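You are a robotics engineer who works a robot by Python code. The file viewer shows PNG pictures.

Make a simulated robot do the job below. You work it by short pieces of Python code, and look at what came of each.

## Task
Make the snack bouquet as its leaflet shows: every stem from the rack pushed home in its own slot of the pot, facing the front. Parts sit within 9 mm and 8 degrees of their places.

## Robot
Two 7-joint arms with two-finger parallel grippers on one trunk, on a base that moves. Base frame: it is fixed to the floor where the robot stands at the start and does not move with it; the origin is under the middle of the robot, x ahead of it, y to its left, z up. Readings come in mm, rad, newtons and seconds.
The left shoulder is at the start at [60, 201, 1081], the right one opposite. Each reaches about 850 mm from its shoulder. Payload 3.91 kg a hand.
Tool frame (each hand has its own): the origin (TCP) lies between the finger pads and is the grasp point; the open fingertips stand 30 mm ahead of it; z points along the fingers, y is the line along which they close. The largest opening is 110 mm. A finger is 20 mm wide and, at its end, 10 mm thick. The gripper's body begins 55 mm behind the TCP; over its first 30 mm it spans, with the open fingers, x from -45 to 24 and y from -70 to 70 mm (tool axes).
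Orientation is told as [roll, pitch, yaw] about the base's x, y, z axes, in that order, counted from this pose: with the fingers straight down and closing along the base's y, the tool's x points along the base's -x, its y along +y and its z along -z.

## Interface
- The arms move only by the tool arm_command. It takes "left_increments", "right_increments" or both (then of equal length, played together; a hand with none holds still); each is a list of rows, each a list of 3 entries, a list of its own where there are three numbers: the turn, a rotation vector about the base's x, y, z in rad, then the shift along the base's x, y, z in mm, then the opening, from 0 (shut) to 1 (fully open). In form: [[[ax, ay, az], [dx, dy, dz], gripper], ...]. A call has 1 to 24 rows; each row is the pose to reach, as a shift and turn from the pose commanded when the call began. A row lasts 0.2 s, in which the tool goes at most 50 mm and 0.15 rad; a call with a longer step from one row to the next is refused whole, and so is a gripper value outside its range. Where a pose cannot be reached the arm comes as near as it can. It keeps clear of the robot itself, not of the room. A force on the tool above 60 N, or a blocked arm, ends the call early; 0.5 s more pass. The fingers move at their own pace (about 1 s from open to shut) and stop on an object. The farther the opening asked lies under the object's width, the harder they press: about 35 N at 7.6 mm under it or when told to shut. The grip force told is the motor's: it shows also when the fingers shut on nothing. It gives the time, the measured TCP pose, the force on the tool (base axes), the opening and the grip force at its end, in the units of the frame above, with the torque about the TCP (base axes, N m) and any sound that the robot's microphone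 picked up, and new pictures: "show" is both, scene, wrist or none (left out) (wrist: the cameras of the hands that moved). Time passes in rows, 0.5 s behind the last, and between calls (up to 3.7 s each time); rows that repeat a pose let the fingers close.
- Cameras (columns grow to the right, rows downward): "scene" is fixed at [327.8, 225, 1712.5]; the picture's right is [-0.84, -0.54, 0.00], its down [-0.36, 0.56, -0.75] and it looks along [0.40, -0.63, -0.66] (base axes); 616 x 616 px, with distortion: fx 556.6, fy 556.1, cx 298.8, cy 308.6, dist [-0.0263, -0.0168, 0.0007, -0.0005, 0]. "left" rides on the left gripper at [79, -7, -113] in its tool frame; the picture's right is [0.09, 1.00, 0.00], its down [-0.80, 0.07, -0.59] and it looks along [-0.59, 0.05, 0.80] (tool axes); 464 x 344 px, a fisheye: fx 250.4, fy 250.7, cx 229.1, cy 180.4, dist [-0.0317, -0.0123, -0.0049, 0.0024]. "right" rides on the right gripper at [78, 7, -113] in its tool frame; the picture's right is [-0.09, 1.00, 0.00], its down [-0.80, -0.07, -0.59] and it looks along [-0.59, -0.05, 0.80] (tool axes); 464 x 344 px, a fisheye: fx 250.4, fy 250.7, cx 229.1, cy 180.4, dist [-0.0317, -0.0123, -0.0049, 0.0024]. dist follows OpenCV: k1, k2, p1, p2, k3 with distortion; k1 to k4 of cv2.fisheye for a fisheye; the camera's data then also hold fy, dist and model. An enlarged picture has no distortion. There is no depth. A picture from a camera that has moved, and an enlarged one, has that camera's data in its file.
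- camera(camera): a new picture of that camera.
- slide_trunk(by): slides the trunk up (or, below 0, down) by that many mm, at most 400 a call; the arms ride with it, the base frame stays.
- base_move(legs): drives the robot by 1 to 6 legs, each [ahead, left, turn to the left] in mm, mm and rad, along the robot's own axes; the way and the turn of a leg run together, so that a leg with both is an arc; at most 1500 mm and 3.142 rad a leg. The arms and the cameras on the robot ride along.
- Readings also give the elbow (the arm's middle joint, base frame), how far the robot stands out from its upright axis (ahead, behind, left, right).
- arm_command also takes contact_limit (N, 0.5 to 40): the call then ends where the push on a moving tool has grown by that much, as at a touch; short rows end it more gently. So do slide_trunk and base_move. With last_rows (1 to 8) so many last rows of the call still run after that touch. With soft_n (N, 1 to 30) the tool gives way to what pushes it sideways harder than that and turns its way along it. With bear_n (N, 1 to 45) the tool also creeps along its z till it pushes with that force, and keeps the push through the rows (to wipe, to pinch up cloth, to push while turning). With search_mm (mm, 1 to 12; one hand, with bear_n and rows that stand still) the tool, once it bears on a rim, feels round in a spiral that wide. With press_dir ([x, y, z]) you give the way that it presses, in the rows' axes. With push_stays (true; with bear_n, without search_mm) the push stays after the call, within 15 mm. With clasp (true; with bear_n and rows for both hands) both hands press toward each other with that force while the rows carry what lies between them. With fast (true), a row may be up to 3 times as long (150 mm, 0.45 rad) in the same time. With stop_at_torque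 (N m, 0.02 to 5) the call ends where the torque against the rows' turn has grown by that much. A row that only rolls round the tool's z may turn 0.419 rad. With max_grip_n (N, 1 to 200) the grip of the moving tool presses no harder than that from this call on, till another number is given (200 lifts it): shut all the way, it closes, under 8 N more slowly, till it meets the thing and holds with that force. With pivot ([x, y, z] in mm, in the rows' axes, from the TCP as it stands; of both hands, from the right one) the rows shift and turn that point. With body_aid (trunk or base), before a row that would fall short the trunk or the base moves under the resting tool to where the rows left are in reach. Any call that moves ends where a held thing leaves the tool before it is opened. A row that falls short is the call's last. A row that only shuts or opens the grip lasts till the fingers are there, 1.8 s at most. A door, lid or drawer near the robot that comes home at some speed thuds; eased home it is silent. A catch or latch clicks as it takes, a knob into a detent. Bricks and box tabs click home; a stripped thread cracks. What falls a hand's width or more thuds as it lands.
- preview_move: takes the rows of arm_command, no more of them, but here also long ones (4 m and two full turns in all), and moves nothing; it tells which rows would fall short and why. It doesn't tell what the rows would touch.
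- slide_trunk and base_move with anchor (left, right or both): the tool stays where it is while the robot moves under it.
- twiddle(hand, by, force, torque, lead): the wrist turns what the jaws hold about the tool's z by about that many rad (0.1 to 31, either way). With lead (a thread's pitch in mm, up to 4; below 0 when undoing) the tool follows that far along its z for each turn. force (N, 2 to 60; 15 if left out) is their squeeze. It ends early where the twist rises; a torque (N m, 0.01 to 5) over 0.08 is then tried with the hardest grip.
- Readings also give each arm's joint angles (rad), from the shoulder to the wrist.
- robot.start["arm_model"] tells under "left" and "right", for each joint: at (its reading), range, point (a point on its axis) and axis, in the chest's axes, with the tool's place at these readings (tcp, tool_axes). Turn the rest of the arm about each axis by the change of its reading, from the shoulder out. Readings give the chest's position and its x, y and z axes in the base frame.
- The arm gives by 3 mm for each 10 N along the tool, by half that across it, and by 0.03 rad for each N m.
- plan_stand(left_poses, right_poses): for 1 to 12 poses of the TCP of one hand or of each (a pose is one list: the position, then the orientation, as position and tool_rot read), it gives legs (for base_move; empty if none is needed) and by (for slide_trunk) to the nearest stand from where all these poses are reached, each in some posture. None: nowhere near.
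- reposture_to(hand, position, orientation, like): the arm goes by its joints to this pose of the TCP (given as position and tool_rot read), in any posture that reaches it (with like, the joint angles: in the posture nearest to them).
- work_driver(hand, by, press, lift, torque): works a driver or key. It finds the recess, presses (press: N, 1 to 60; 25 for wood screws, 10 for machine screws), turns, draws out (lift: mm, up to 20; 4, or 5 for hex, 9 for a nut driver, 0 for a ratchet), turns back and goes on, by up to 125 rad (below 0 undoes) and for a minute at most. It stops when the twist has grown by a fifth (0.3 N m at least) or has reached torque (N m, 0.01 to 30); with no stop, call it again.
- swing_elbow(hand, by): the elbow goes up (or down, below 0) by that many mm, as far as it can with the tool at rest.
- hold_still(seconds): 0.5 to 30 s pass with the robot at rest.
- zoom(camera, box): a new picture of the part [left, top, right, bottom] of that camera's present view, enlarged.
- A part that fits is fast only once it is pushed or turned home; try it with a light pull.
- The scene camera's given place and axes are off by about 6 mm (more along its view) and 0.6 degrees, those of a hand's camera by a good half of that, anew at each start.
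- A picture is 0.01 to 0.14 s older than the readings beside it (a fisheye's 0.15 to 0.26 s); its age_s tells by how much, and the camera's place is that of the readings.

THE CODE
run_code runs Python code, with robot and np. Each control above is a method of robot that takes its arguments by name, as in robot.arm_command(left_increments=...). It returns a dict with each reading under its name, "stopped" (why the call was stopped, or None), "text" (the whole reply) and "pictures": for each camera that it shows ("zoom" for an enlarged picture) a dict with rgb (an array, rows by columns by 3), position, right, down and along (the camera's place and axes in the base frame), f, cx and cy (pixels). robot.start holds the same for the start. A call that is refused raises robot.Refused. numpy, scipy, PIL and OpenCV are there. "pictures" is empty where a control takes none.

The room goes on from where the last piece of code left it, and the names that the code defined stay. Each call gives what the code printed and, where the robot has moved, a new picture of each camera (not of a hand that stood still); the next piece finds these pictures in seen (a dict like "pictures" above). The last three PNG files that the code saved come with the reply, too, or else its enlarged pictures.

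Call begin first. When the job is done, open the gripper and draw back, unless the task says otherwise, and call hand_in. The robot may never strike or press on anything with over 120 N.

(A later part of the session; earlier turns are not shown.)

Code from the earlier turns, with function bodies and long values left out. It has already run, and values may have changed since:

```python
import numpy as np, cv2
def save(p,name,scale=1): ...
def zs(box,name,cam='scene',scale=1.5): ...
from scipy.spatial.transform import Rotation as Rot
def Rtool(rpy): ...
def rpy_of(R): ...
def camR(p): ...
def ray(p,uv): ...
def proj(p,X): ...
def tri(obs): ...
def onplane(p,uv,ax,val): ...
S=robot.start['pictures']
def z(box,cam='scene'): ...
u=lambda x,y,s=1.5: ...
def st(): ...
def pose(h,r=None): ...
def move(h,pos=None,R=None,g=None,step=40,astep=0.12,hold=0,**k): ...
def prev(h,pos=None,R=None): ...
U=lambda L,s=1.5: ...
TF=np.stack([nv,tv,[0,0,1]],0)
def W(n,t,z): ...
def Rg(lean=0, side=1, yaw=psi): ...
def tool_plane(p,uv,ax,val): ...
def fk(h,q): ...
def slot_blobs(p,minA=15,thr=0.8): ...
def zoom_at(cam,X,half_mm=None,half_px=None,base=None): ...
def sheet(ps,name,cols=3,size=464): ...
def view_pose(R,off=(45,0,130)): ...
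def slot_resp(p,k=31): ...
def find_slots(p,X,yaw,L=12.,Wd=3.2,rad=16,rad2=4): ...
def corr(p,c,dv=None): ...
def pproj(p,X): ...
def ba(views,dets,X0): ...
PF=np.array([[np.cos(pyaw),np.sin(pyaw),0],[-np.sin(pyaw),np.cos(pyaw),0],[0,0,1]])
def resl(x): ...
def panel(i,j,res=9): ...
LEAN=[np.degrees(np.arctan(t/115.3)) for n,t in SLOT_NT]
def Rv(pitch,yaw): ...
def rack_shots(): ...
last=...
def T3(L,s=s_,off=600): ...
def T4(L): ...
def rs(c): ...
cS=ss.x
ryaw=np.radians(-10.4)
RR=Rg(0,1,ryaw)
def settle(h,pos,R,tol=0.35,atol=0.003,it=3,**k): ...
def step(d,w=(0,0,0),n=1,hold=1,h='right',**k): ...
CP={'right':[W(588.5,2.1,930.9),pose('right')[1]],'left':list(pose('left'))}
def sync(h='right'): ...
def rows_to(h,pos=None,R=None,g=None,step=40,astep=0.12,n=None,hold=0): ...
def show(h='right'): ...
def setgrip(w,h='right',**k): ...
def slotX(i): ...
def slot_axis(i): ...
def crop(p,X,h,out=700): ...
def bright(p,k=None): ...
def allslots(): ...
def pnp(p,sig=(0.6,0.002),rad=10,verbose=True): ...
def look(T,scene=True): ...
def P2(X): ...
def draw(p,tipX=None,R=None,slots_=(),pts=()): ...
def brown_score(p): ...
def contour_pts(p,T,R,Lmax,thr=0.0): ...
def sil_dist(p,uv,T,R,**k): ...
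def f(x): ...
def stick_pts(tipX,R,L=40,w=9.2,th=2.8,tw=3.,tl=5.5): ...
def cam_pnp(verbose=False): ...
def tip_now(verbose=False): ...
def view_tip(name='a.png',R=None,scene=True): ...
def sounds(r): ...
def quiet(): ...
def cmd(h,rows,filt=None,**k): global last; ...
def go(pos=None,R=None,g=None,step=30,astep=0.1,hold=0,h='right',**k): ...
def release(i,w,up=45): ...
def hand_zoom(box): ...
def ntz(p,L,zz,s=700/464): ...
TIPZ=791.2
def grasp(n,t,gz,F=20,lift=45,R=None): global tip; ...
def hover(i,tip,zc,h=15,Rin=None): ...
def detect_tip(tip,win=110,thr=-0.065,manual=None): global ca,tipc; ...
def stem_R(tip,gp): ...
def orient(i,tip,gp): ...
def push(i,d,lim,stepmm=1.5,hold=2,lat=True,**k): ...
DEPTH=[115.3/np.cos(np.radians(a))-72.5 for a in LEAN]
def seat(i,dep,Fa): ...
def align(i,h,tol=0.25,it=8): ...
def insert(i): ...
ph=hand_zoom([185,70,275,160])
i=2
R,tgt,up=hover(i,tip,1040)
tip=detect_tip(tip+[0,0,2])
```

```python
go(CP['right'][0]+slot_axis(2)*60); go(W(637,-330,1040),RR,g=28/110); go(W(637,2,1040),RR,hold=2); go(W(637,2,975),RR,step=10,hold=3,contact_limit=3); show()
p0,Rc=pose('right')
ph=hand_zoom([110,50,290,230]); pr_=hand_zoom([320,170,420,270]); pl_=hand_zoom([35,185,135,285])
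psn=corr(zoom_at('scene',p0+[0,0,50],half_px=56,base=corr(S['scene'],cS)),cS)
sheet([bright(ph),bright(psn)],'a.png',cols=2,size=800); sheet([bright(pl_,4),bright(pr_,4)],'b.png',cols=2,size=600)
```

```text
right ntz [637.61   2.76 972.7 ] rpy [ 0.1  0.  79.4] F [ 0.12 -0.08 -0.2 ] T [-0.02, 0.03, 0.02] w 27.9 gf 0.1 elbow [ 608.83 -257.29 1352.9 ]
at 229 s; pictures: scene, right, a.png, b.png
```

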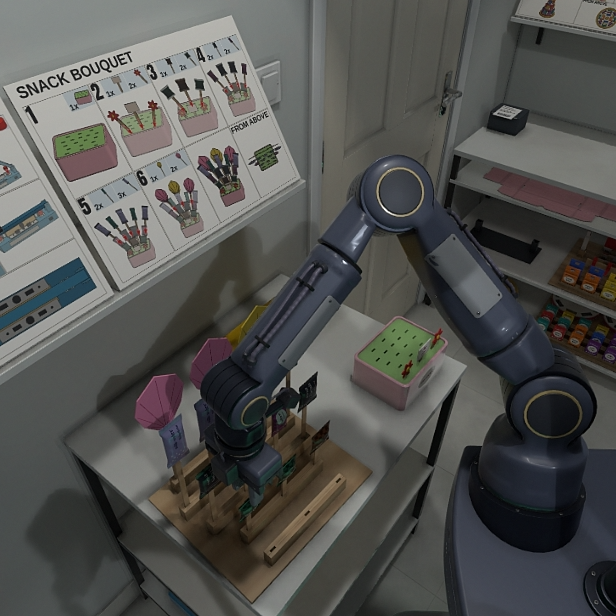

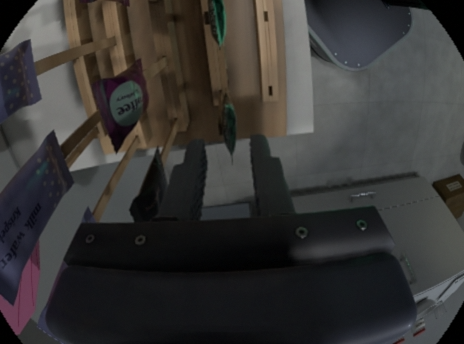

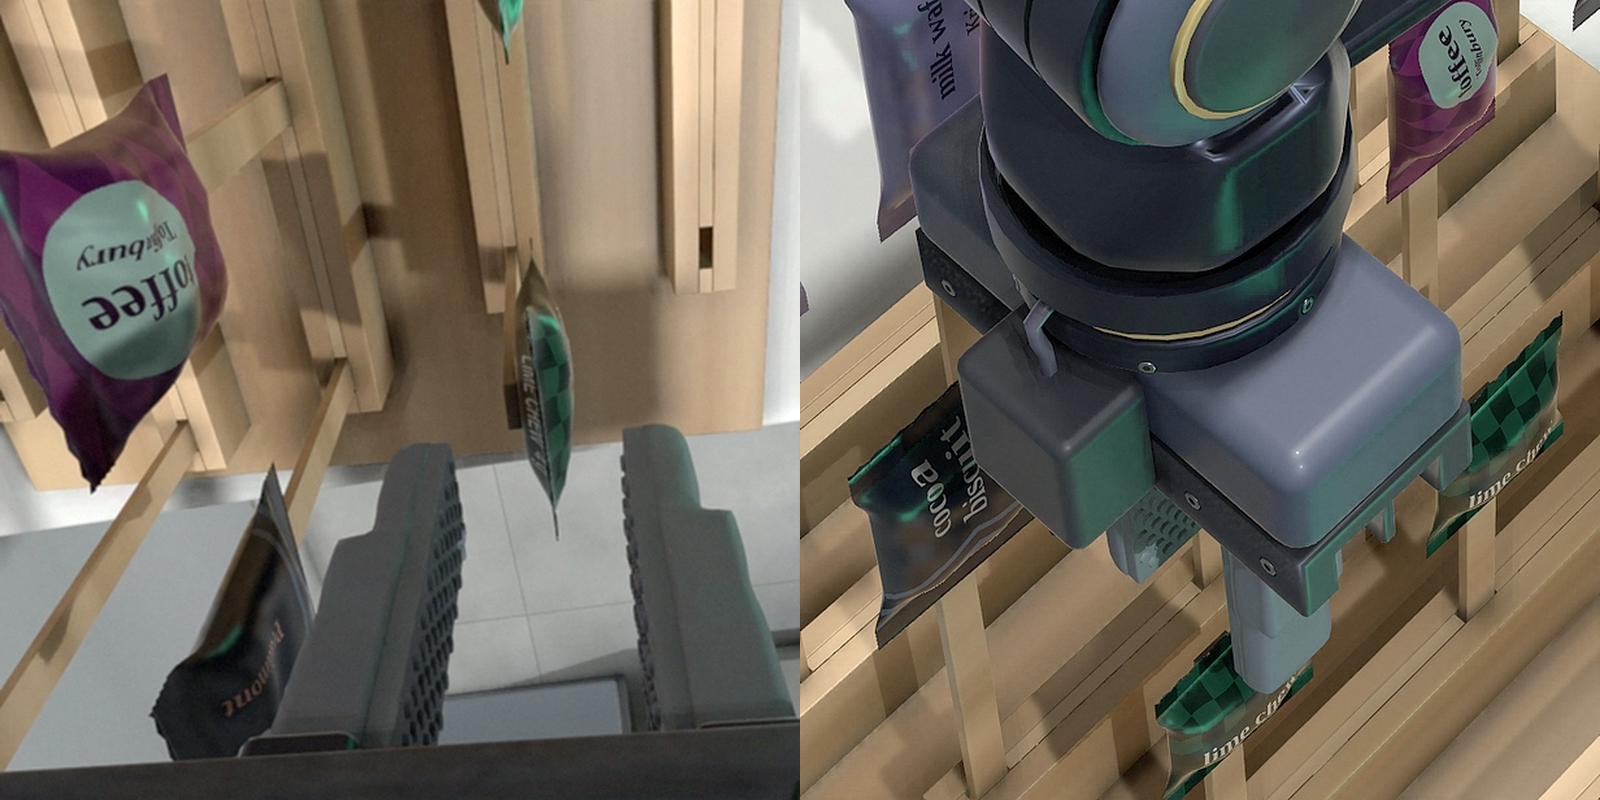

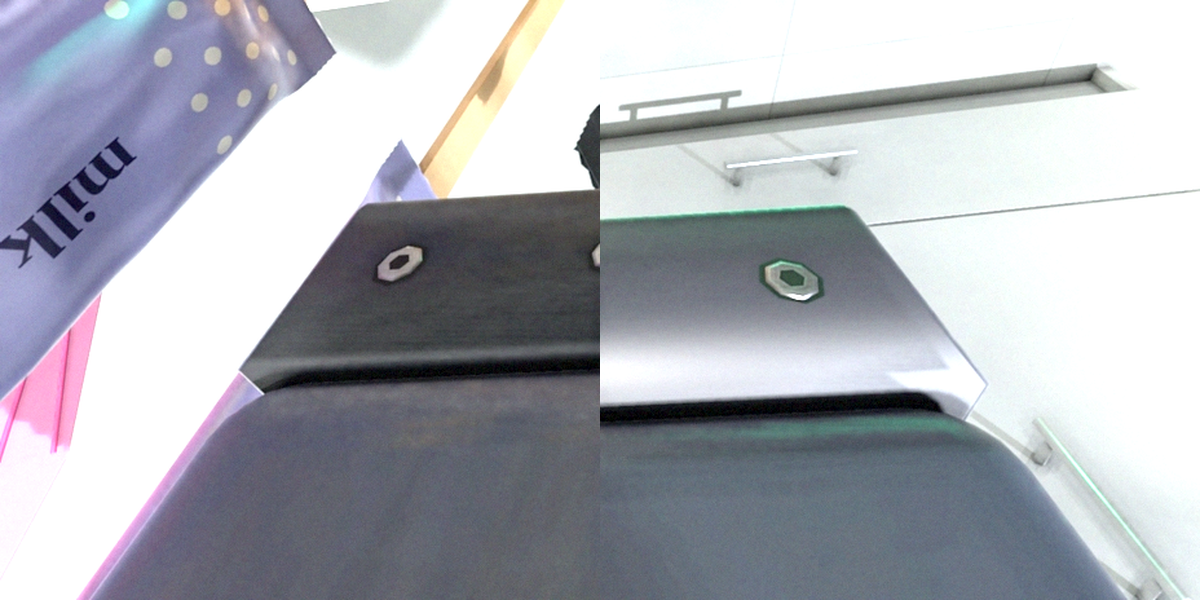

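```python
print('rail back',tool_plane(pl_,U([(362,205),(240,372)],600/464),0,24).ravel(),'front',tool_plane(pr_,U([(248,207),(387,385)],600/464),0,24).ravel())
print('scene rail',tool_plane(psn,U([(1308-800,617),(926-800,281),(1302-800,565),(917-800,230)],800/616),0,-24).ravel())
def on_t(p,L,t,s):
    d=ray(p,U(L,s))@TF.T; o=TF@p['position']; return o+d*((t-o[1])/d[:,1])[:,None]
def on_n(p,L,n,s):
    d=ray(p,U(L,s))@TF.T; o=TF@p['position']; return o+d*((n-o[0])/d[:,0])[:,None]
s8=800/464
print('green top far corner',ntz(ph,[(557,540)],933,s8),'bottom near corner',on_t(ph,[(531,238)],-20,s8))
print('stick top',on_t(ph,[(505,407),(521,407)],2.3,s8),'front bulge',on_t(ph,[(574,400)],2.3,s8))
print('finger tips',tool_plane(ph,U([(448,443),(625,427),(400,448),(680,428)],s8),0,8).ravel())
print('k1 top corner (scene)',on_n(psn,[(48,480)],692,800/616),'green top corner',on_n(psn,[(356,706)],637,800/616))
```

```text
rail back [ 24.   -53.82 -62.78  24.   -53.56 -80.98] front [ 24.    52.27 -62.87  24.    52.39 -80.76]
scene rail [-24.    55.11 -61.28 -24.   -56.12 -60.86 -24.    54.72 -79.56 -24.   -55.81 -79.  ]
green top far corner [[637.73  25.02 933.  ]] bottom near corner [[638.95 -20.   878.68]]
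stick top [[646.13   2.3  916.86]
 [642.83   2.3  917.57]] front bulge [[632.01   2.3  916.6 ]]
finger tips [  8.   -16.44  26.3    8.    14.3   26.97   8.   -24.82  25.87   8.    23.5   24.93]
k1 top corner (scene) [[692.    54.66 995.68]] green top corner [[637.    25.74 931.04]]
at 229 s; pictures: none, as the robot has not moved
```

```python
rt=np.array([-np.sin(ryaw),np.cos(ryaw),0]); rn=np.array([np.cos(ryaw),np.sin(ryaw),0])
def grasp2(n,t,gz,al=0.,F=15,lift=40,close=True,roll=0.):
    Q=Rot.from_rotvec(-rt*np.radians(al)).as_matrix(); R=Q@RR; ax=Q[:,2]
    foot=W(n,t,806); G=foot+ax*(gz-806); z0=CP['right'][0][2]
    go(G+ax*(z0-gz),R,hold=3,step=5,contact_limit=3); go(G+ax*10,R,step=4,contact_limit=3); go(G,R,step=1.5,contact_limit=2.5,hold=3); show()
    if close: return close_lift(F,lift)
def close_lift(F=15,lift=40):
    setgrip(0,max_grip_n=F); cmd('right',rows_to('right',hold=2),filt=0); show(); print('meanF',TF@last['right_mean force'])
    go(CP['right'][0]-CP['right'][1][:,2]*lift,step=3,contact_limit=8,hold=2); show()
    return last['right_width']
grasp2(637.8,2.5,935,al=1.3,close=False)
p0,Rc=pose('right'); ph=hand_zoom([170,70,290,190])
psn=corr(zoom_at('scene',W(680,20,990),half_px=51,base=corr(S['scene'],cS)),cS)
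sheet([bright(ph),bright(psn)],'a.png',cols=2,size=700)
```

```text
right ntz [633.96   2.73 934.  ] rpy [-1.4 -0.3 79.9] F [-0.57  0.92 -0.8 ] T [0.0, 0.02, 0.05] w 27.9 gf 0.1 elbow [ 619.51 -235.5  1340.6 ]
at 234 s; pictures: scene, right, a.png
```

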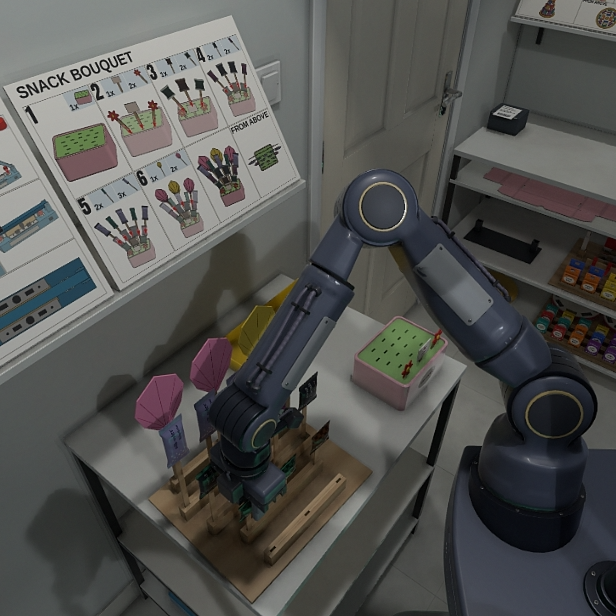

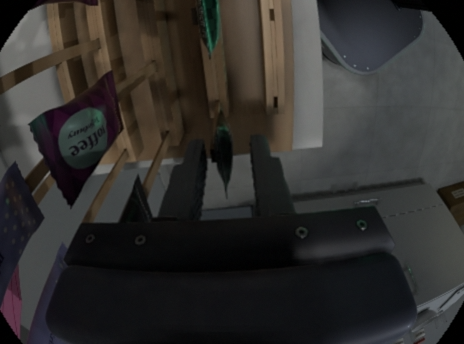

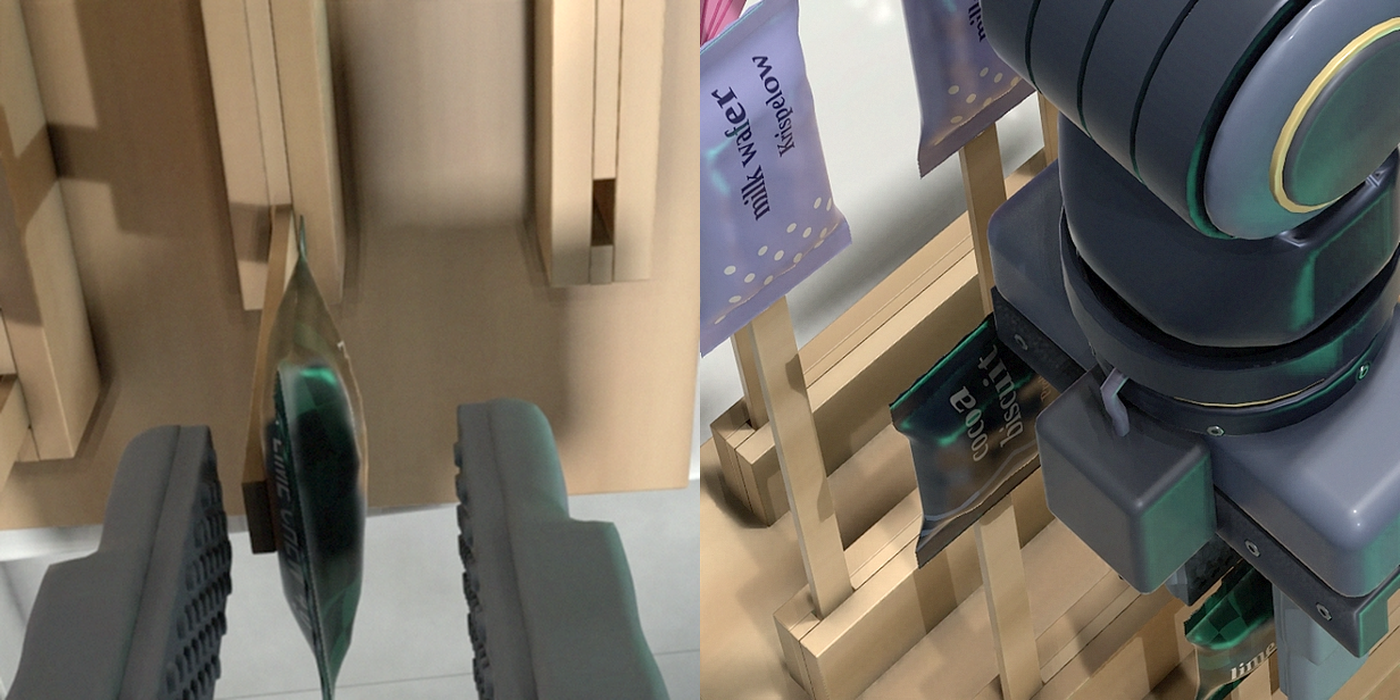

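```python
w=close_lift(F=15)
ph0=hand_zoom([170,70,290,190]); save({'rgb':bright(ph0)},'b.png',1.5)
i=3; tip=np.array([0,-1-(w/2-1),935-TIPZ+0.5])
go(CP['right'][0]+[0,0,20]); go(W(625,2,1080),RR)
R,tgt,up=hover(i,tip,1080); print(TF@up,TF@tgt)
go(up,R,hold=2); go(tgt+slot_axis(i)*15,R,step=10,hold=4,contact_limit=3); show()
tip=detect_tip(tip); view_tip()
```

```text
right ntz [634.78   2.67 934.  ] rpy [-1.7 -0.2 79.8] F [ 2.73  0.07 -0.7 ] T [0.0, -0.08, 0.0] w 13.5 gf 13.0 elbow [ 619.51 -235.5  1340.6 ]
meanF [ 3.16 -0.09 -0.05]
right ntz [633.44   3.35 974.2 ] rpy [-1.4 -0.2 79.9] F [0.57 0.2  0.2 ] T [-0.03, 0.03, 0.04] w 13.5 gf 13.3 elbow [ 602.72 -253.18 1355.6 ]
[ 640.03 -360.84 1080.  ] [ 640.64 -386.53 1009.64]
right ntz [ 640.04 -381.35 1023.3 ] rpy [-0.2 20.1 81.1] F [-0.13  1.3  -0.4 ] T [0.0, -0.02, 0.01] w 13.5 gf 13.2 elbow [ 442.56 -394.14 1447.6 ]
pnp inl 15 / 15 med 0.06 dv [-0.33 -0.46  0.08] [-0.16  0.11 -0.06]
tip tool [  1.1   -8.38 144.3 ] width mm 3.32 pot [-22.27  49.89  28.31]
pnp inl 15 / 15 med 0.06 dv [-0.34 -0.43  0.08] [-0.17  0.11 -0.06]
at 248 s; pictures: scene, right, b.png, a.png
```

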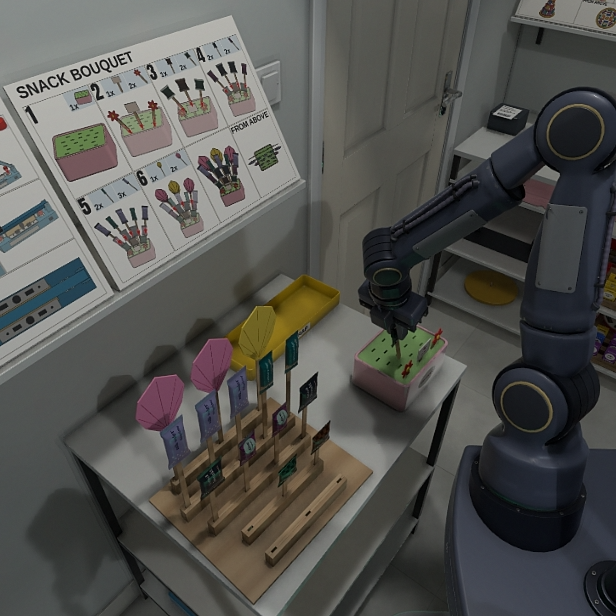

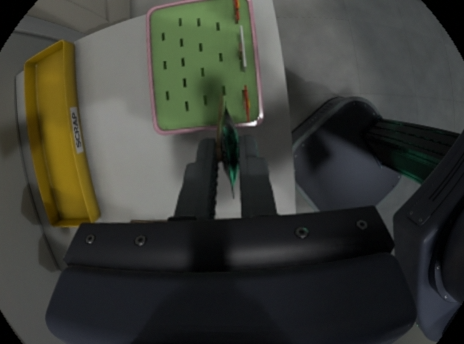

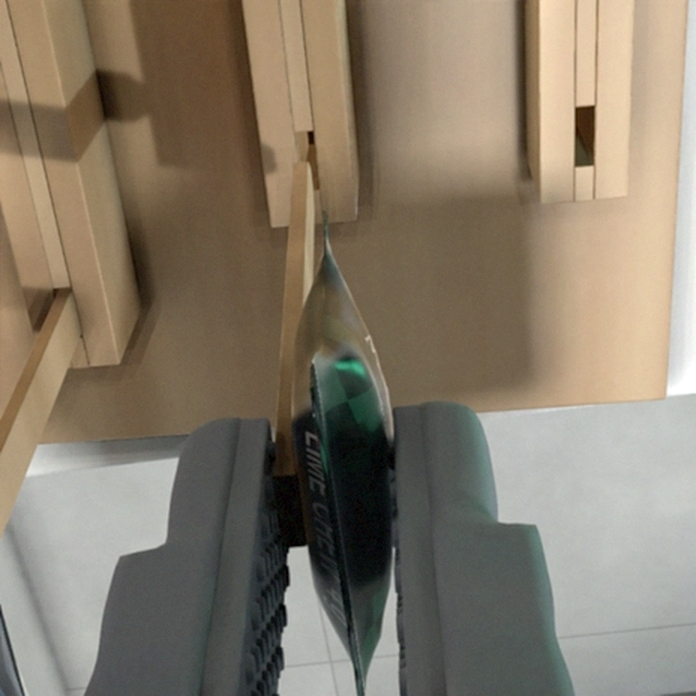

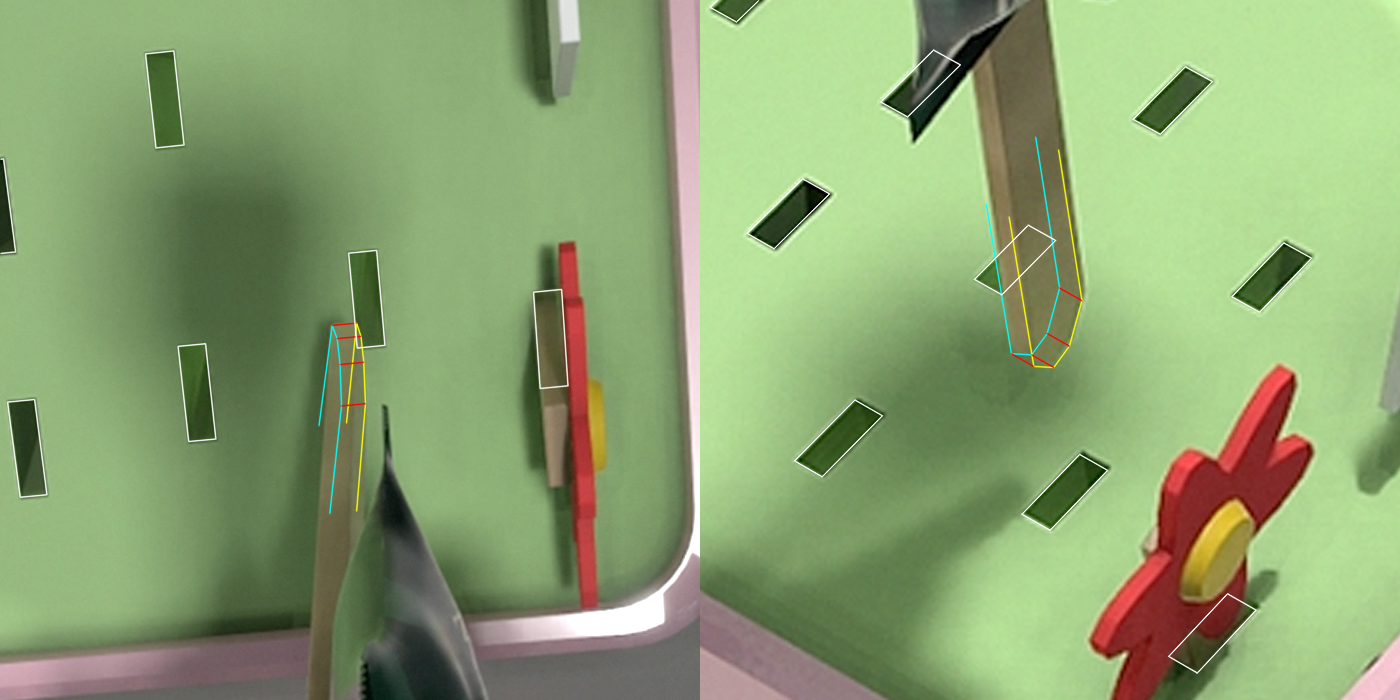

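```python
def align(i,h,tol=0.3,it=8):
    tg=slotX(i)+slot_axis(i)*h; hist=[]
    for k in range(it+1):
        e=tg-tip_now(); ep=PF@e; hist.append(np.round(ep,1).tolist())
        if abs(ep[0])<(tol if k<4 else 0.4) and np.linalg.norm(ep[1:])<1.0: break
        if k==it: break
        gain=0.9 if np.linalg.norm(e)>3 else 0.7
        r=cmd('right',rows_to('right',CP['right'][0]+gain*e,step=3,hold=4),filt=0,contact_limit=3)
        if r['stopped']: raise RuntimeError('touch in align')
    print('align',hist); return ep
def finish(i,w,tip,up=45):
    gy=-1-(w/2-1); Rs=orient(i,tip,np.array([tip[0],0.5*(gy+tip[1]),24])); insert(i); release(i,w+8,up=up); show()
def potpic(name='a.png'): sheet([bright(corr(z([300,215,500,415]),cS))],name,cols=1,size=800)
finish(3,w,tip); potpic()
```

```text
stem tilt in hand [0.39 0.   0.  ]
align [[-0.8, -6.2, -26.2], [-0.0, -1.9, -3.6], [-0.5, 0.9, 0.1], [0.1, -0.6, -0.1]]
push 9 depth 6.5 off [-0.6  -0.82  0.3 ] Flat [-0.06  0.22 -0.08] Fax -0.2 w 13.5
push 13 depth 18.6 off [ 0.09  0.28 -0.1 ] Flat [-0.17  0.03 -0.01] Fax 0.1 w 13.5
push 13 depth 33.0 off [ 0.45 -0.49  0.18] Flat [-0.1   0.14 -0.05] Fax -0.2 w 13.5
push 13 depth 45.1 off [-0.21  0.19 -0.07] Flat [-0.01 -0.04  0.02] Fax -0.1 w 13.5
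push 3.1 depth 49.2 off [ 0.09  0.14 -0.05] Flat [ 0.02 -0.27  0.1 ] Fax 0.3 w 13.5
push 1.8 depth 50.4 off [-0.   -0.18  0.06] Flat [-0.32  0.38 -0.14] Fax -0.1 w 13.5
push 1.8 depth 50.9 off [-0.15  0.08 -0.03] Flat [-0.4   0.05 -0.02] Fax 1.8 w 13.5
push 1.8 depth 50.8 off [-0.2   0.01 -0.  ] Flat [ 1.16  0.13 -0.05] Fax 7.2 w 13.5
seated 50.8 expected 50.2 F 7.2
right ntz [ 640.98 -391.85  986.9 ] rpy [ 0.5 20.3 81.4] F [-0.17  0.38  0.5 ] T [0.02, 0.0, 0.03] w 21.4 gf 0.0 elbow [ 474.57 -397.13 1434.  ]
at 275 s; pictures: scene, right, a.png
```

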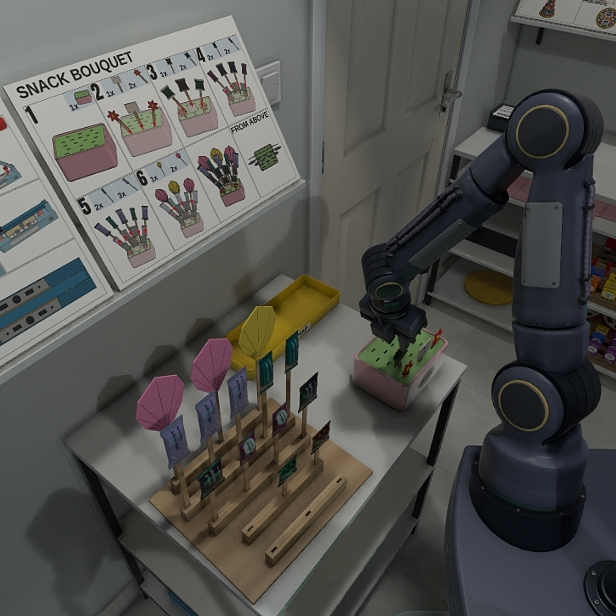

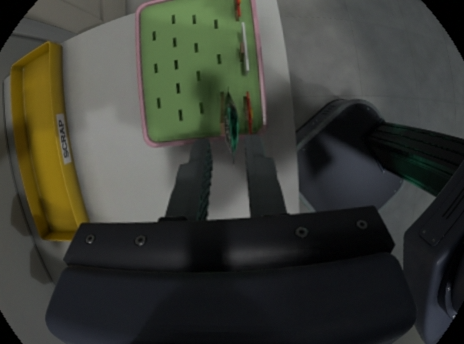

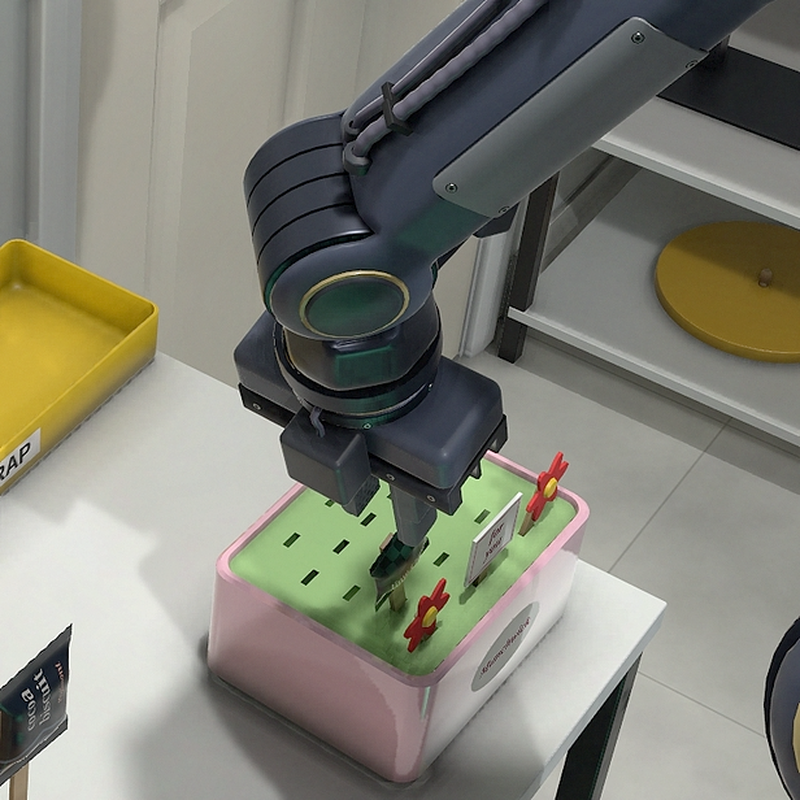

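```python
def close_lift(F=15,lift=40,relieve=True):
    setgrip(0,max_grip_n=F); cmd('right',rows_to('right',hold=2),filt=0); Fm=np.array(last['right_mean force']); print('closed',last['right_width'],last['right_finger_force'],'meanF',TF@Fm)
    if relieve and abs(Fm@rn)>1.2:
        cmd('right',rows_to('right',CP['right'][0]+rn*np.clip(0.4*(Fm@rn),-1.5,1.5),hold=3),filt=0); print('relieved',TF@last['right_mean force'])
    go(CP['right'][0]-CP['right'][1][:,2]*lift,step=3,contact_limit=8,hold=2); show()
    return last['right_width']
def to_rack(n,t,top,zc,opening=28):
    p,R=CP['right']; ax=-R[:,2]
    if p[2]<zc: go(p+ax*min(40,(zc-p[2])/ax[2])); p=CP['right'][0]; go([p[0],p[1],max(zc,p[2])])
    go(W(n,t,zc),RR,g=opening/110,hold=3); go(W(n,t,top+42),RR,step=10,hold=3,contact_limit=3); show()
    return hand_zoom([170,60,290,180])
def to_pot(i,w,gz,zc,h=30):
    tip=np.array([0,-2.3-(w/2-1),gz-TIPZ+0.5]); p=CP['right'][0]
    go(p-rn*8+[0,0,15]); p=CP['right'][0]; go([p[0],p[1],zc],RR)
    R,tgt,up=hover(i,tip,zc,h=h); 
    go(up,R,hold=3); go(tgt,R,step=6,hold=4,contact_limit=3); show()
    tip=detect_tip(tip); view_tip(); return tip
ph0=to_rack(637.5,-167,938,1070)
print('top far corner',ntz(ph0,[(0,0)],938))
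grasp2(637.3,-167,940,al=0.6,close=False); ph1=hand_zoom([170,70,290,190]); sheet([bright(ph0),bright(ph1)],'b.png',cols=2,size=600)
w=close_lift(); tip=to_pot(4,w,940,1135)
```

```text
right ntz [ 637.68 -166.4   980.9 ] rpy [ 0.1  0.  79.6] F [ 0.38 -0.44 -0.1 ] T [0.02, 0.04, 0.03] w 28.4 gf 0.0 elbow [ 542.26 -364.68 1410.3 ]
top far corner [[ 669.64 -228.38  938.  ]]
STOPPED: stopped in row 8 (right hand): the force on the tool changed by as much as was asked; the commanded pose now lies on the row's line, as far along as the tool got
Traceback (most recent call last):
  File "code55", line 21, in <module>
    grasp2(637.3,-167,940,al=0.6,close=False); ph1=hand_zoom([170,70,290,190]); sheet([bright(ph0),bright(ph1)],'b.png',cols=2,size=600)
    ~~~~~~^^^^^^^^^^^^^^^^^^^^^^^^^^^^^^^^^^^
  File "code52", line 6, in grasp2
    go(G+ax*(z0-gz),R,hold=3,step=5,contact_limit=3); go(G+ax*10,R,step=4,contact_limit=3); go(G,R,step=1.5,contact_limit=2.5,hold=3); show()
                                                                                            ~~^^^^^^^^^^^^^^^^^^^^^^^^^^^^^^^^^^^^^^^
  File "code41", line 24, in go
    if r['stopped']: raise RuntimeError(r['stopped'])
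                     ^^^^^^^^^^^^^^^^^^^^^^^^^^^^^^^^
RuntimeError: stopped in row 8 (right hand): the force on the tool changed by as much as was asked; the commanded pose now lies on the row's line, as far along as the tool got
at 288 s; pictures: scene, right, 620_zoom.png
```

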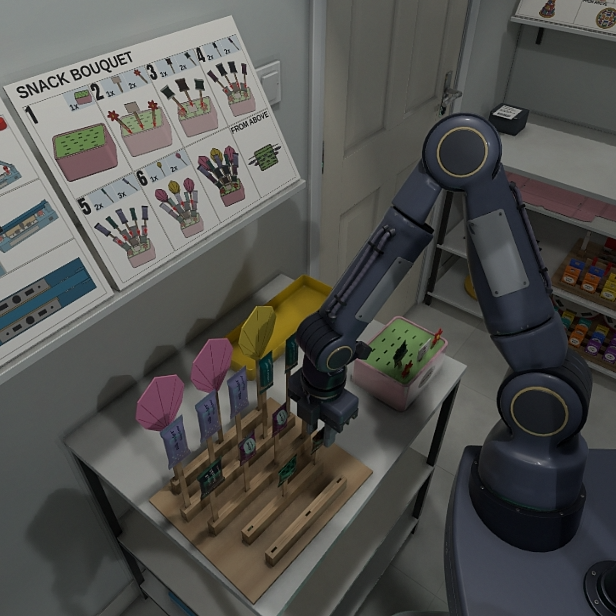

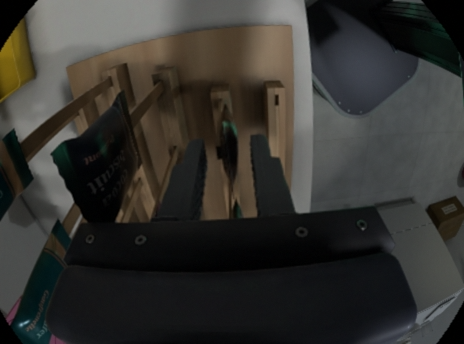

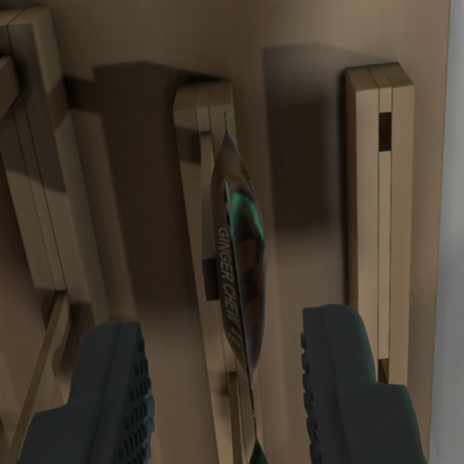

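```python
show(); last=robot.hold_still(seconds=1); print(TF@last['right_mean force'],TF@last['right_ft_torque']); show()
psn=corr(zoom_at('scene',W(680,-180,990),half_px=51,base=corr(S['scene'],cS)),cS); ph=hand_zoom([30,100,290,300])
sheet([bright(ph),bright(psn)],'a.png',cols=2,size=700)
```

```text
right ntz [ 635.49 -167.19  941.1 ] rpy [-0.6  0.1 79.6] F [ 0.98 -0.94  0.3 ] T [0.01, 0.0, -0.01] w 28.4 gf 0.1 elbow [ 567.99 -346.43 1394.6 ]
[ 0.06 -0.02 -0.06] [ 0.03 -0.01  0.  ]
right ntz [ 635.47 -167.09  941.2 ] rpy [-0.6  0.1 79.6] F [-0.41 -0.58 -0.2 ] T [0.03, -0.02, 0.0] w 28.4 gf 0.1 elbow [ 567.99 -346.43 1394.6 ]
at 289 s; pictures: scene, a.png
```

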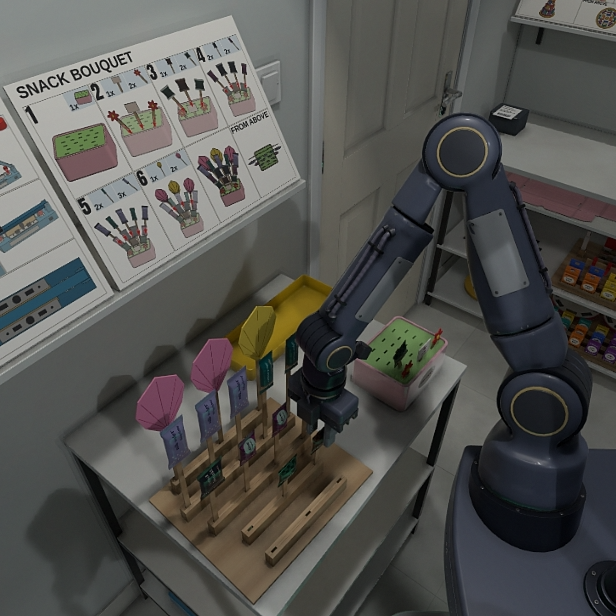

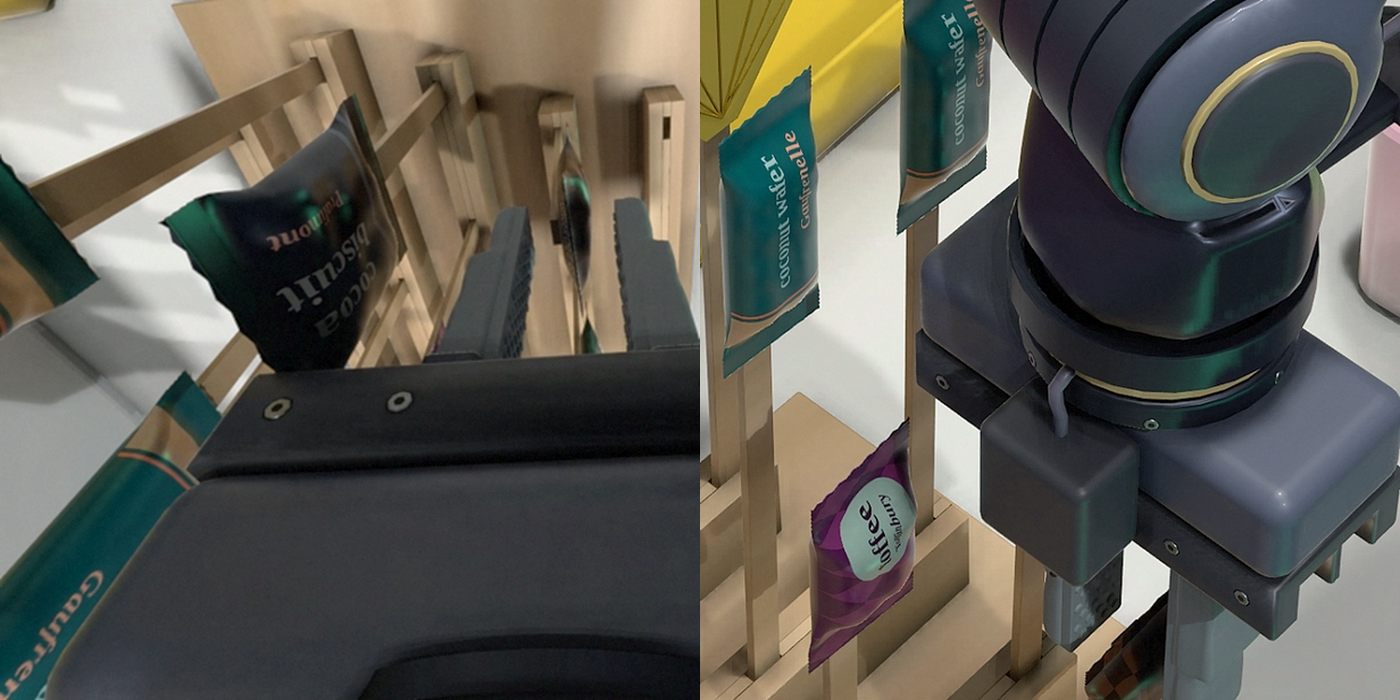

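```python
sync(); go(CP['right'][0]+[0,0,0.7],hold=2); gz=CP['right'][0][2]; print(gz)
w=close_lift(); tip=to_pot(4,w,gz,1135)
```

```text
941.6550000000001
closed 13.2 13.0 meanF [0.67 0.43 2.06]
right ntz [ 635.47 -167.09  982.5 ] rpy [-0.5  0.3 79.6] F [-0.23  0.16 -0.1 ] T [0.0, -0.04, -0.03] w 13.2 gf 12.9 elbow [ 535.2  -363.18 1412.6 ]
right ntz [ 641.85 -484.3  1040.1 ] rpy [-0.1 -0.3 81.4] F [-0.89 -0.16  0.  ] T [0.03, -0.01, 0.01] w 13.2 gf 12.9 elbow [ 424.28 -392.39 1452.3 ]
pnp inl 14 / 14 med 0.09 dv [-0.43 -0.39 -0.05] [-0.1   0.03  0.04]
tip tool [ -0.92  -8.13 150.96] width mm 3.38 pot [-23.18  -0.13  28.91]
pnp inl 14 / 14 med 0.11 dv [-0.43 -0.42 -0.07] [-0.1   0.03  0.04]
at 306 s; pictures: scene, right, a.png
```

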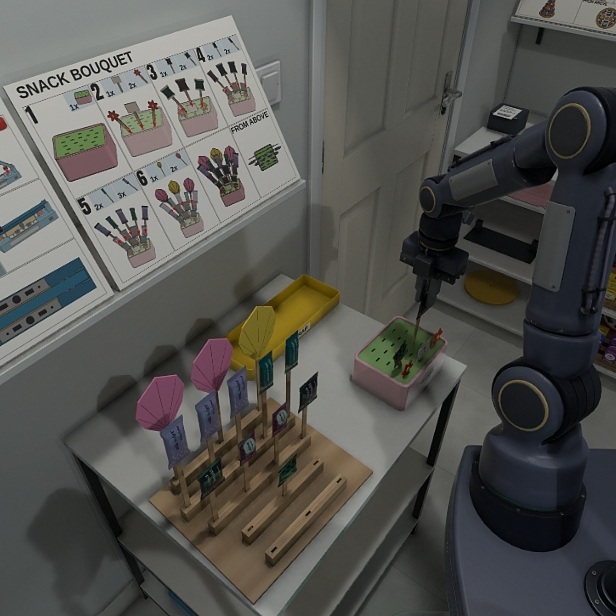

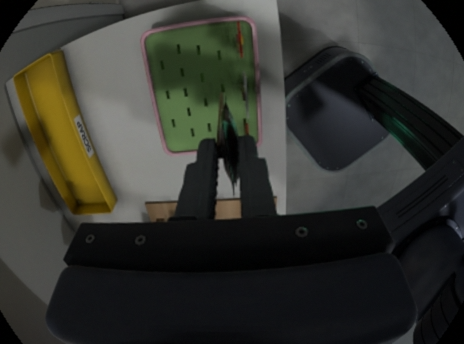

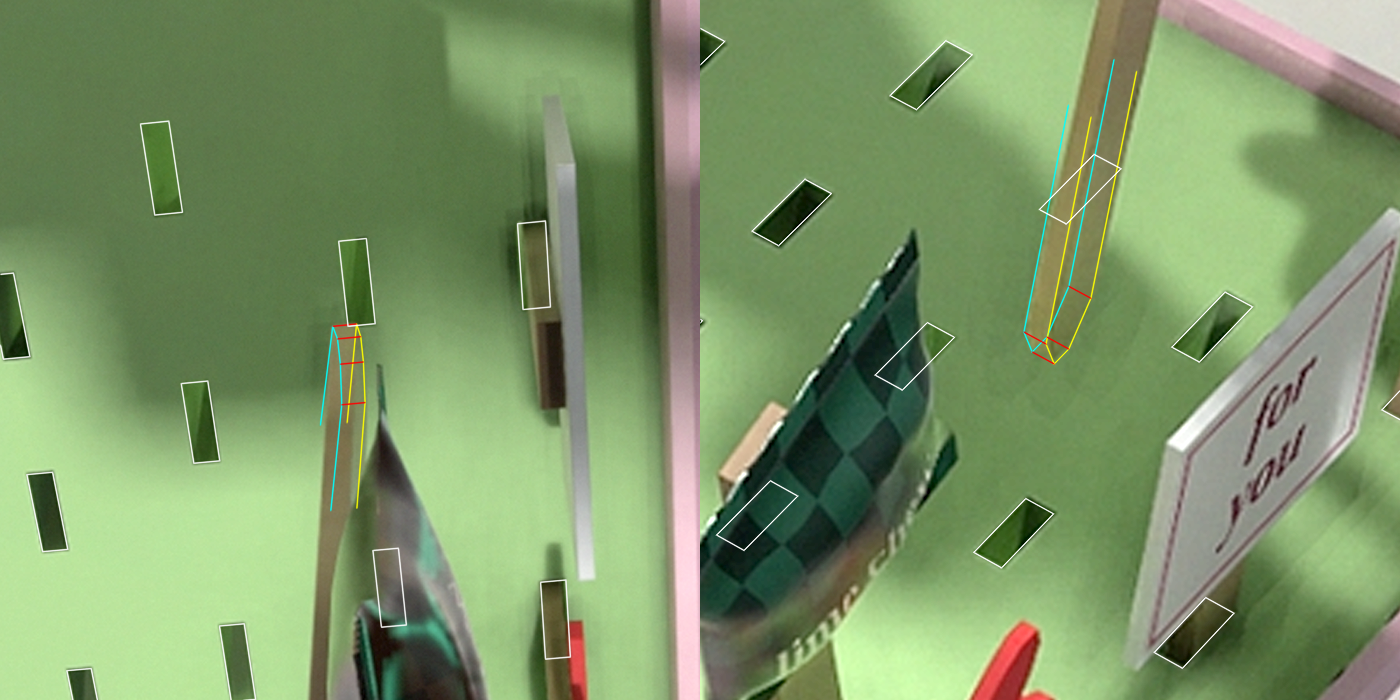

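```python
finish(4,w,tip)
ph0=to_rack(637.5,-82.5,933,1070)
grasp2(637.5,-82.5,938,al=0.7,close=False); ph1=hand_zoom([170,70,290,190]); sheet([bright(ph0),bright(ph1)],'b.png',cols=2,size=600)
w=close_lift(); tip=to_pot(5,w,938,1135)
```

```text
stem tilt in hand [0.34 0.   0.  ]
align [[1.1, 1.5, -25.6], [-0.8, -0.5, -4.1], [0.4, 0.5, -0.9], [1.1, 0.3, 0.5], [0.4, 0.2, 0.1], [-0.4, 0.1, -0.1]]
push 9 depth 6.5 off [1.22 0.   0.  ] Flat [-0.18 -0.21  0.  ] Fax -0.2 w 13.2
push 13 depth 20.2 off [0.93 0.49 0.  ] Flat [-0.34  0.05  0.  ] Fax 0.5 w 13.1
push 13 depth 32.3 off [-0.18  0.54  0.  ] Flat [0.95 0.11 0.  ] Fax 0.1 w 13.1
push 8.5 depth 39.9 off [-0.25 -0.91  0.  ] Flat [-0.04  0.34  0.  ] Fax 0.3 w 13.1
push 1.8 depth 41.9 off [-0.21 -0.71  0.  ] Flat [ 0.06 -0.04  0.  ] Fax 1.0 w 13.1
push 1.8 depth 43.6 off [-0.2  -0.94  0.  ] Flat [0.43 0.39 0.  ] Fax 4.6 w 13.1
push 1.8 depth 43.6 off [-0.17 -1.23  0.  ] Flat [ 0.86 -0.21  0.  ] Fax 9.8 w 13.1
seated 43.6 expected 42.8 F 9.8
right ntz [ 643.69 -482.66 1009.  ] rpy [ 0.3  0.2 81.3] F [ 0.46 -0.32  0.2 ] T [0.0, 0.04, 0.03] w 21.0 gf 0.0 elbow [ 454.23 -394.62 1448.1 ]
right ntz [636.47 -82.33 974.7 ] rpy [ 0.   0.2 79.5] F [-0.48 -0.19  0.  ] T [0.01, -0.03, 0.0] w 27.9 gf 0.1 elbow [ 569.16 -294.95 1399.7 ]
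right ntz [636.91 -86.01 938.5 ] rpy [-0.7  0.1 79.8] F [0.1  0.02 0.1 ] T [0.0, -0.02, 0.02] w 27.9 gf 0.2 elbow [ 581.41 -276.85 1381.8 ]
closed 13.1 14.0 meanF [0.08 0.06 1.92]
right ntz [634.96 -84.73 977.  ] rpy [-0.7 -0.1 79.8] F [ 0.16  0.23 -0.1 ] T [-0.04, -0.04, 0.02] w 13.1 gf 13.5 elbow [ 559.54 -299.08 1401.4 ]
right ntz [ 641.78 -585.25 1029.1 ] rpy [  0.1 -20.1  81.2] F [ 0.85  0.35 -0.5 ] T [-0.02, -0.01, 0.01] w 13.1 gf 13.9 elbow [ 532.19 -419.26 1394.6 ]
pnp inl 11 / 12 med 0.05 dv [-0.55 -0.85  0.09] [0.01 0.06 0.08]
tip tool [ -0.47  -9.28 147.3 ] width mm 3.43 pot [-25.02 -51.92  30.99]
pnp inl 11 / 12 med 0.04 dv [-0.56 -0.87  0.09] [0.02 0.06 0.08]
at 366 s; pictures: scene, right, b.png, a.png
```

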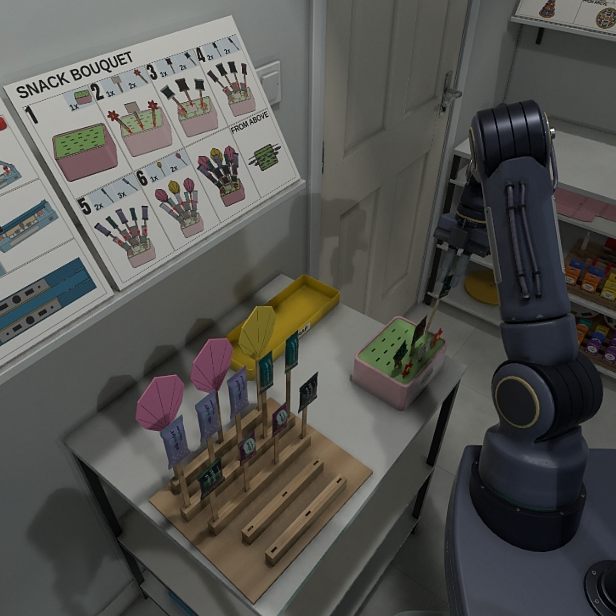

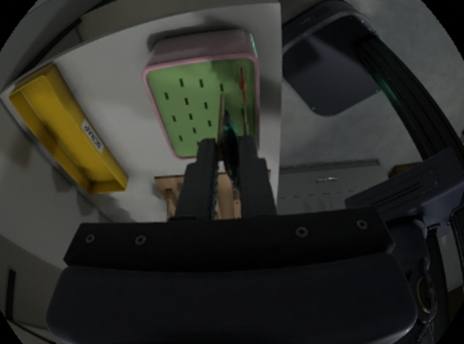

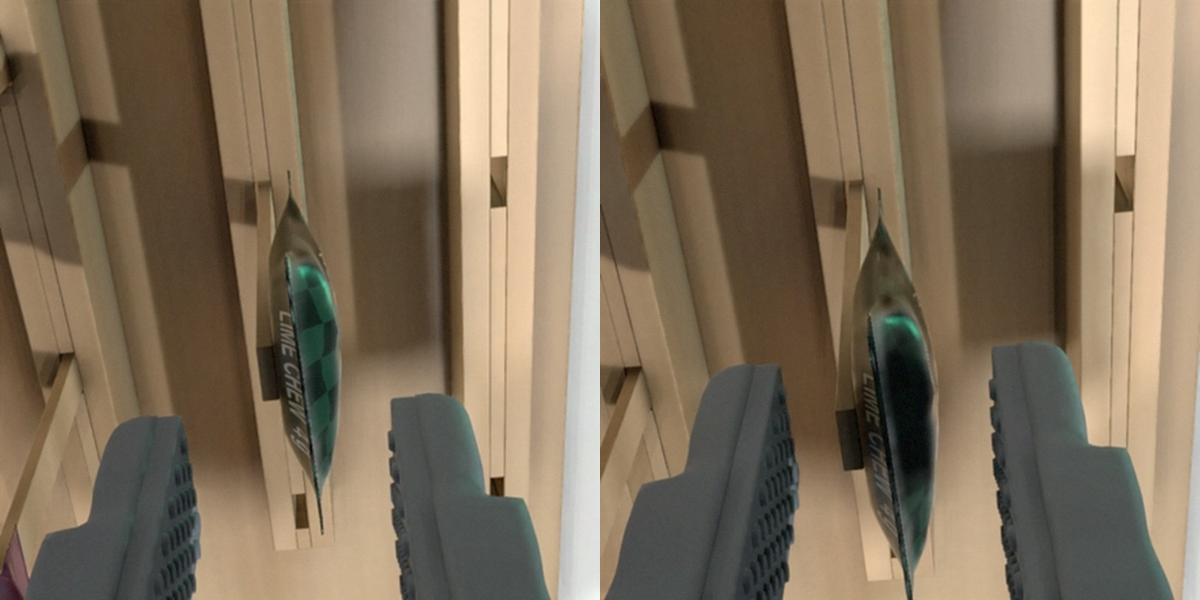

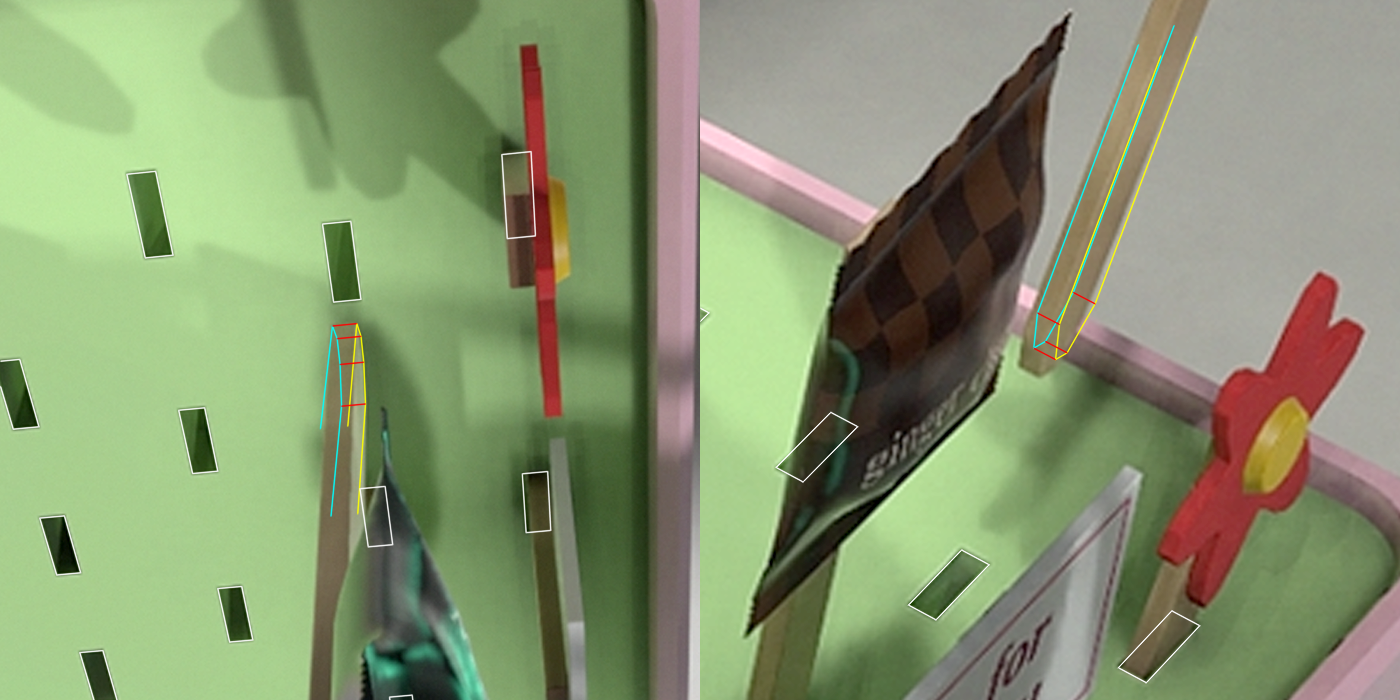

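```python
tip=detect_tip(tip+[0,0,2]); finish(5,w,tip); potpic()
ph0=to_rack(690,-45.5,995,1130,opening=32)
p0,Rc=pose('right'); pw_=hand_zoom([30,40,290,300])
sheet([bright(ph0),bright(pw_)],'b.png',cols=2,size=800)
```

```text
pnp inl 11 / 12 med 0.04 dv [-0.55 -0.88  0.1 ] [0.02 0.06 0.08]
tip tool [ -1.04  -9.47 149.3 ] width mm 3.39 pot [-24.84 -50.73  29.33]
stem tilt in hand [0.67 0.   0.  ]
align [[0.5, 7.0, -25.8], [-0.6, 1.6, -2.5], [0.1, -0.9, 0.2]]
push 9 depth 6.3 off [-0.77 -0.11 -0.04] Flat [ 0.27 -0.38 -0.14] Fax 0.3 w 13.1
push 13 depth 19.8 off [0.22 0.63 0.23] Flat [-0.2   0.01  0.  ] Fax 0.2 w 13.1
push 13 depth 33.6 off [-0.17  0.03  0.01] Flat [-0.75 -0.4  -0.15] Fax -0.3 w 13.0
push 13 depth 45.7 off [-0.02  0.12  0.04] Flat [0.81 0.2  0.07] Fax -0.2 w 13.0
push 2.5 depth 48.1 off [-0.38 -0.65 -0.24] Flat [-0.4   0.14  0.05] Fax -0.2 w 13.0
push 1.8 depth 50.1 off [-0.12 -0.28 -0.1 ] Flat [0.54 0.2  0.07] Fax -0.2 w 13.0
push 1.8 depth 50.3 off [-0.   -0.17 -0.06] Flat [-0.44  0.35  0.13] Fax 4.5 w 13.0
push 1.8 depth 49.9 off [-0.14 -1.3  -0.47] Flat [-0.07 -0.51 -0.19] Fax 9.7 w 13.0
seated 49.9 expected 50.2 F 9.7
right ntz [ 646.17 -575.03  991.6 ] rpy [  0.6 -20.2  81.5] F [-0.06 -0.21 -0.5 ] T [0.01, 0.06, -0.03] w 20.9 gf 0.1 elbow [ 550.69 -423.41 1381.6 ]
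right ntz [ 689.56  -45.96 1036.1 ] rpy [-0.2 -0.1 79.5] F [-0.15  0.28  0.5 ] T [0.02, 0.03, 0.03] w 32.0 gf 0.0 elbow [ 553.69 -275.74 1406.3 ]
at 402 s; pictures: scene, right, a.png, b.png
```

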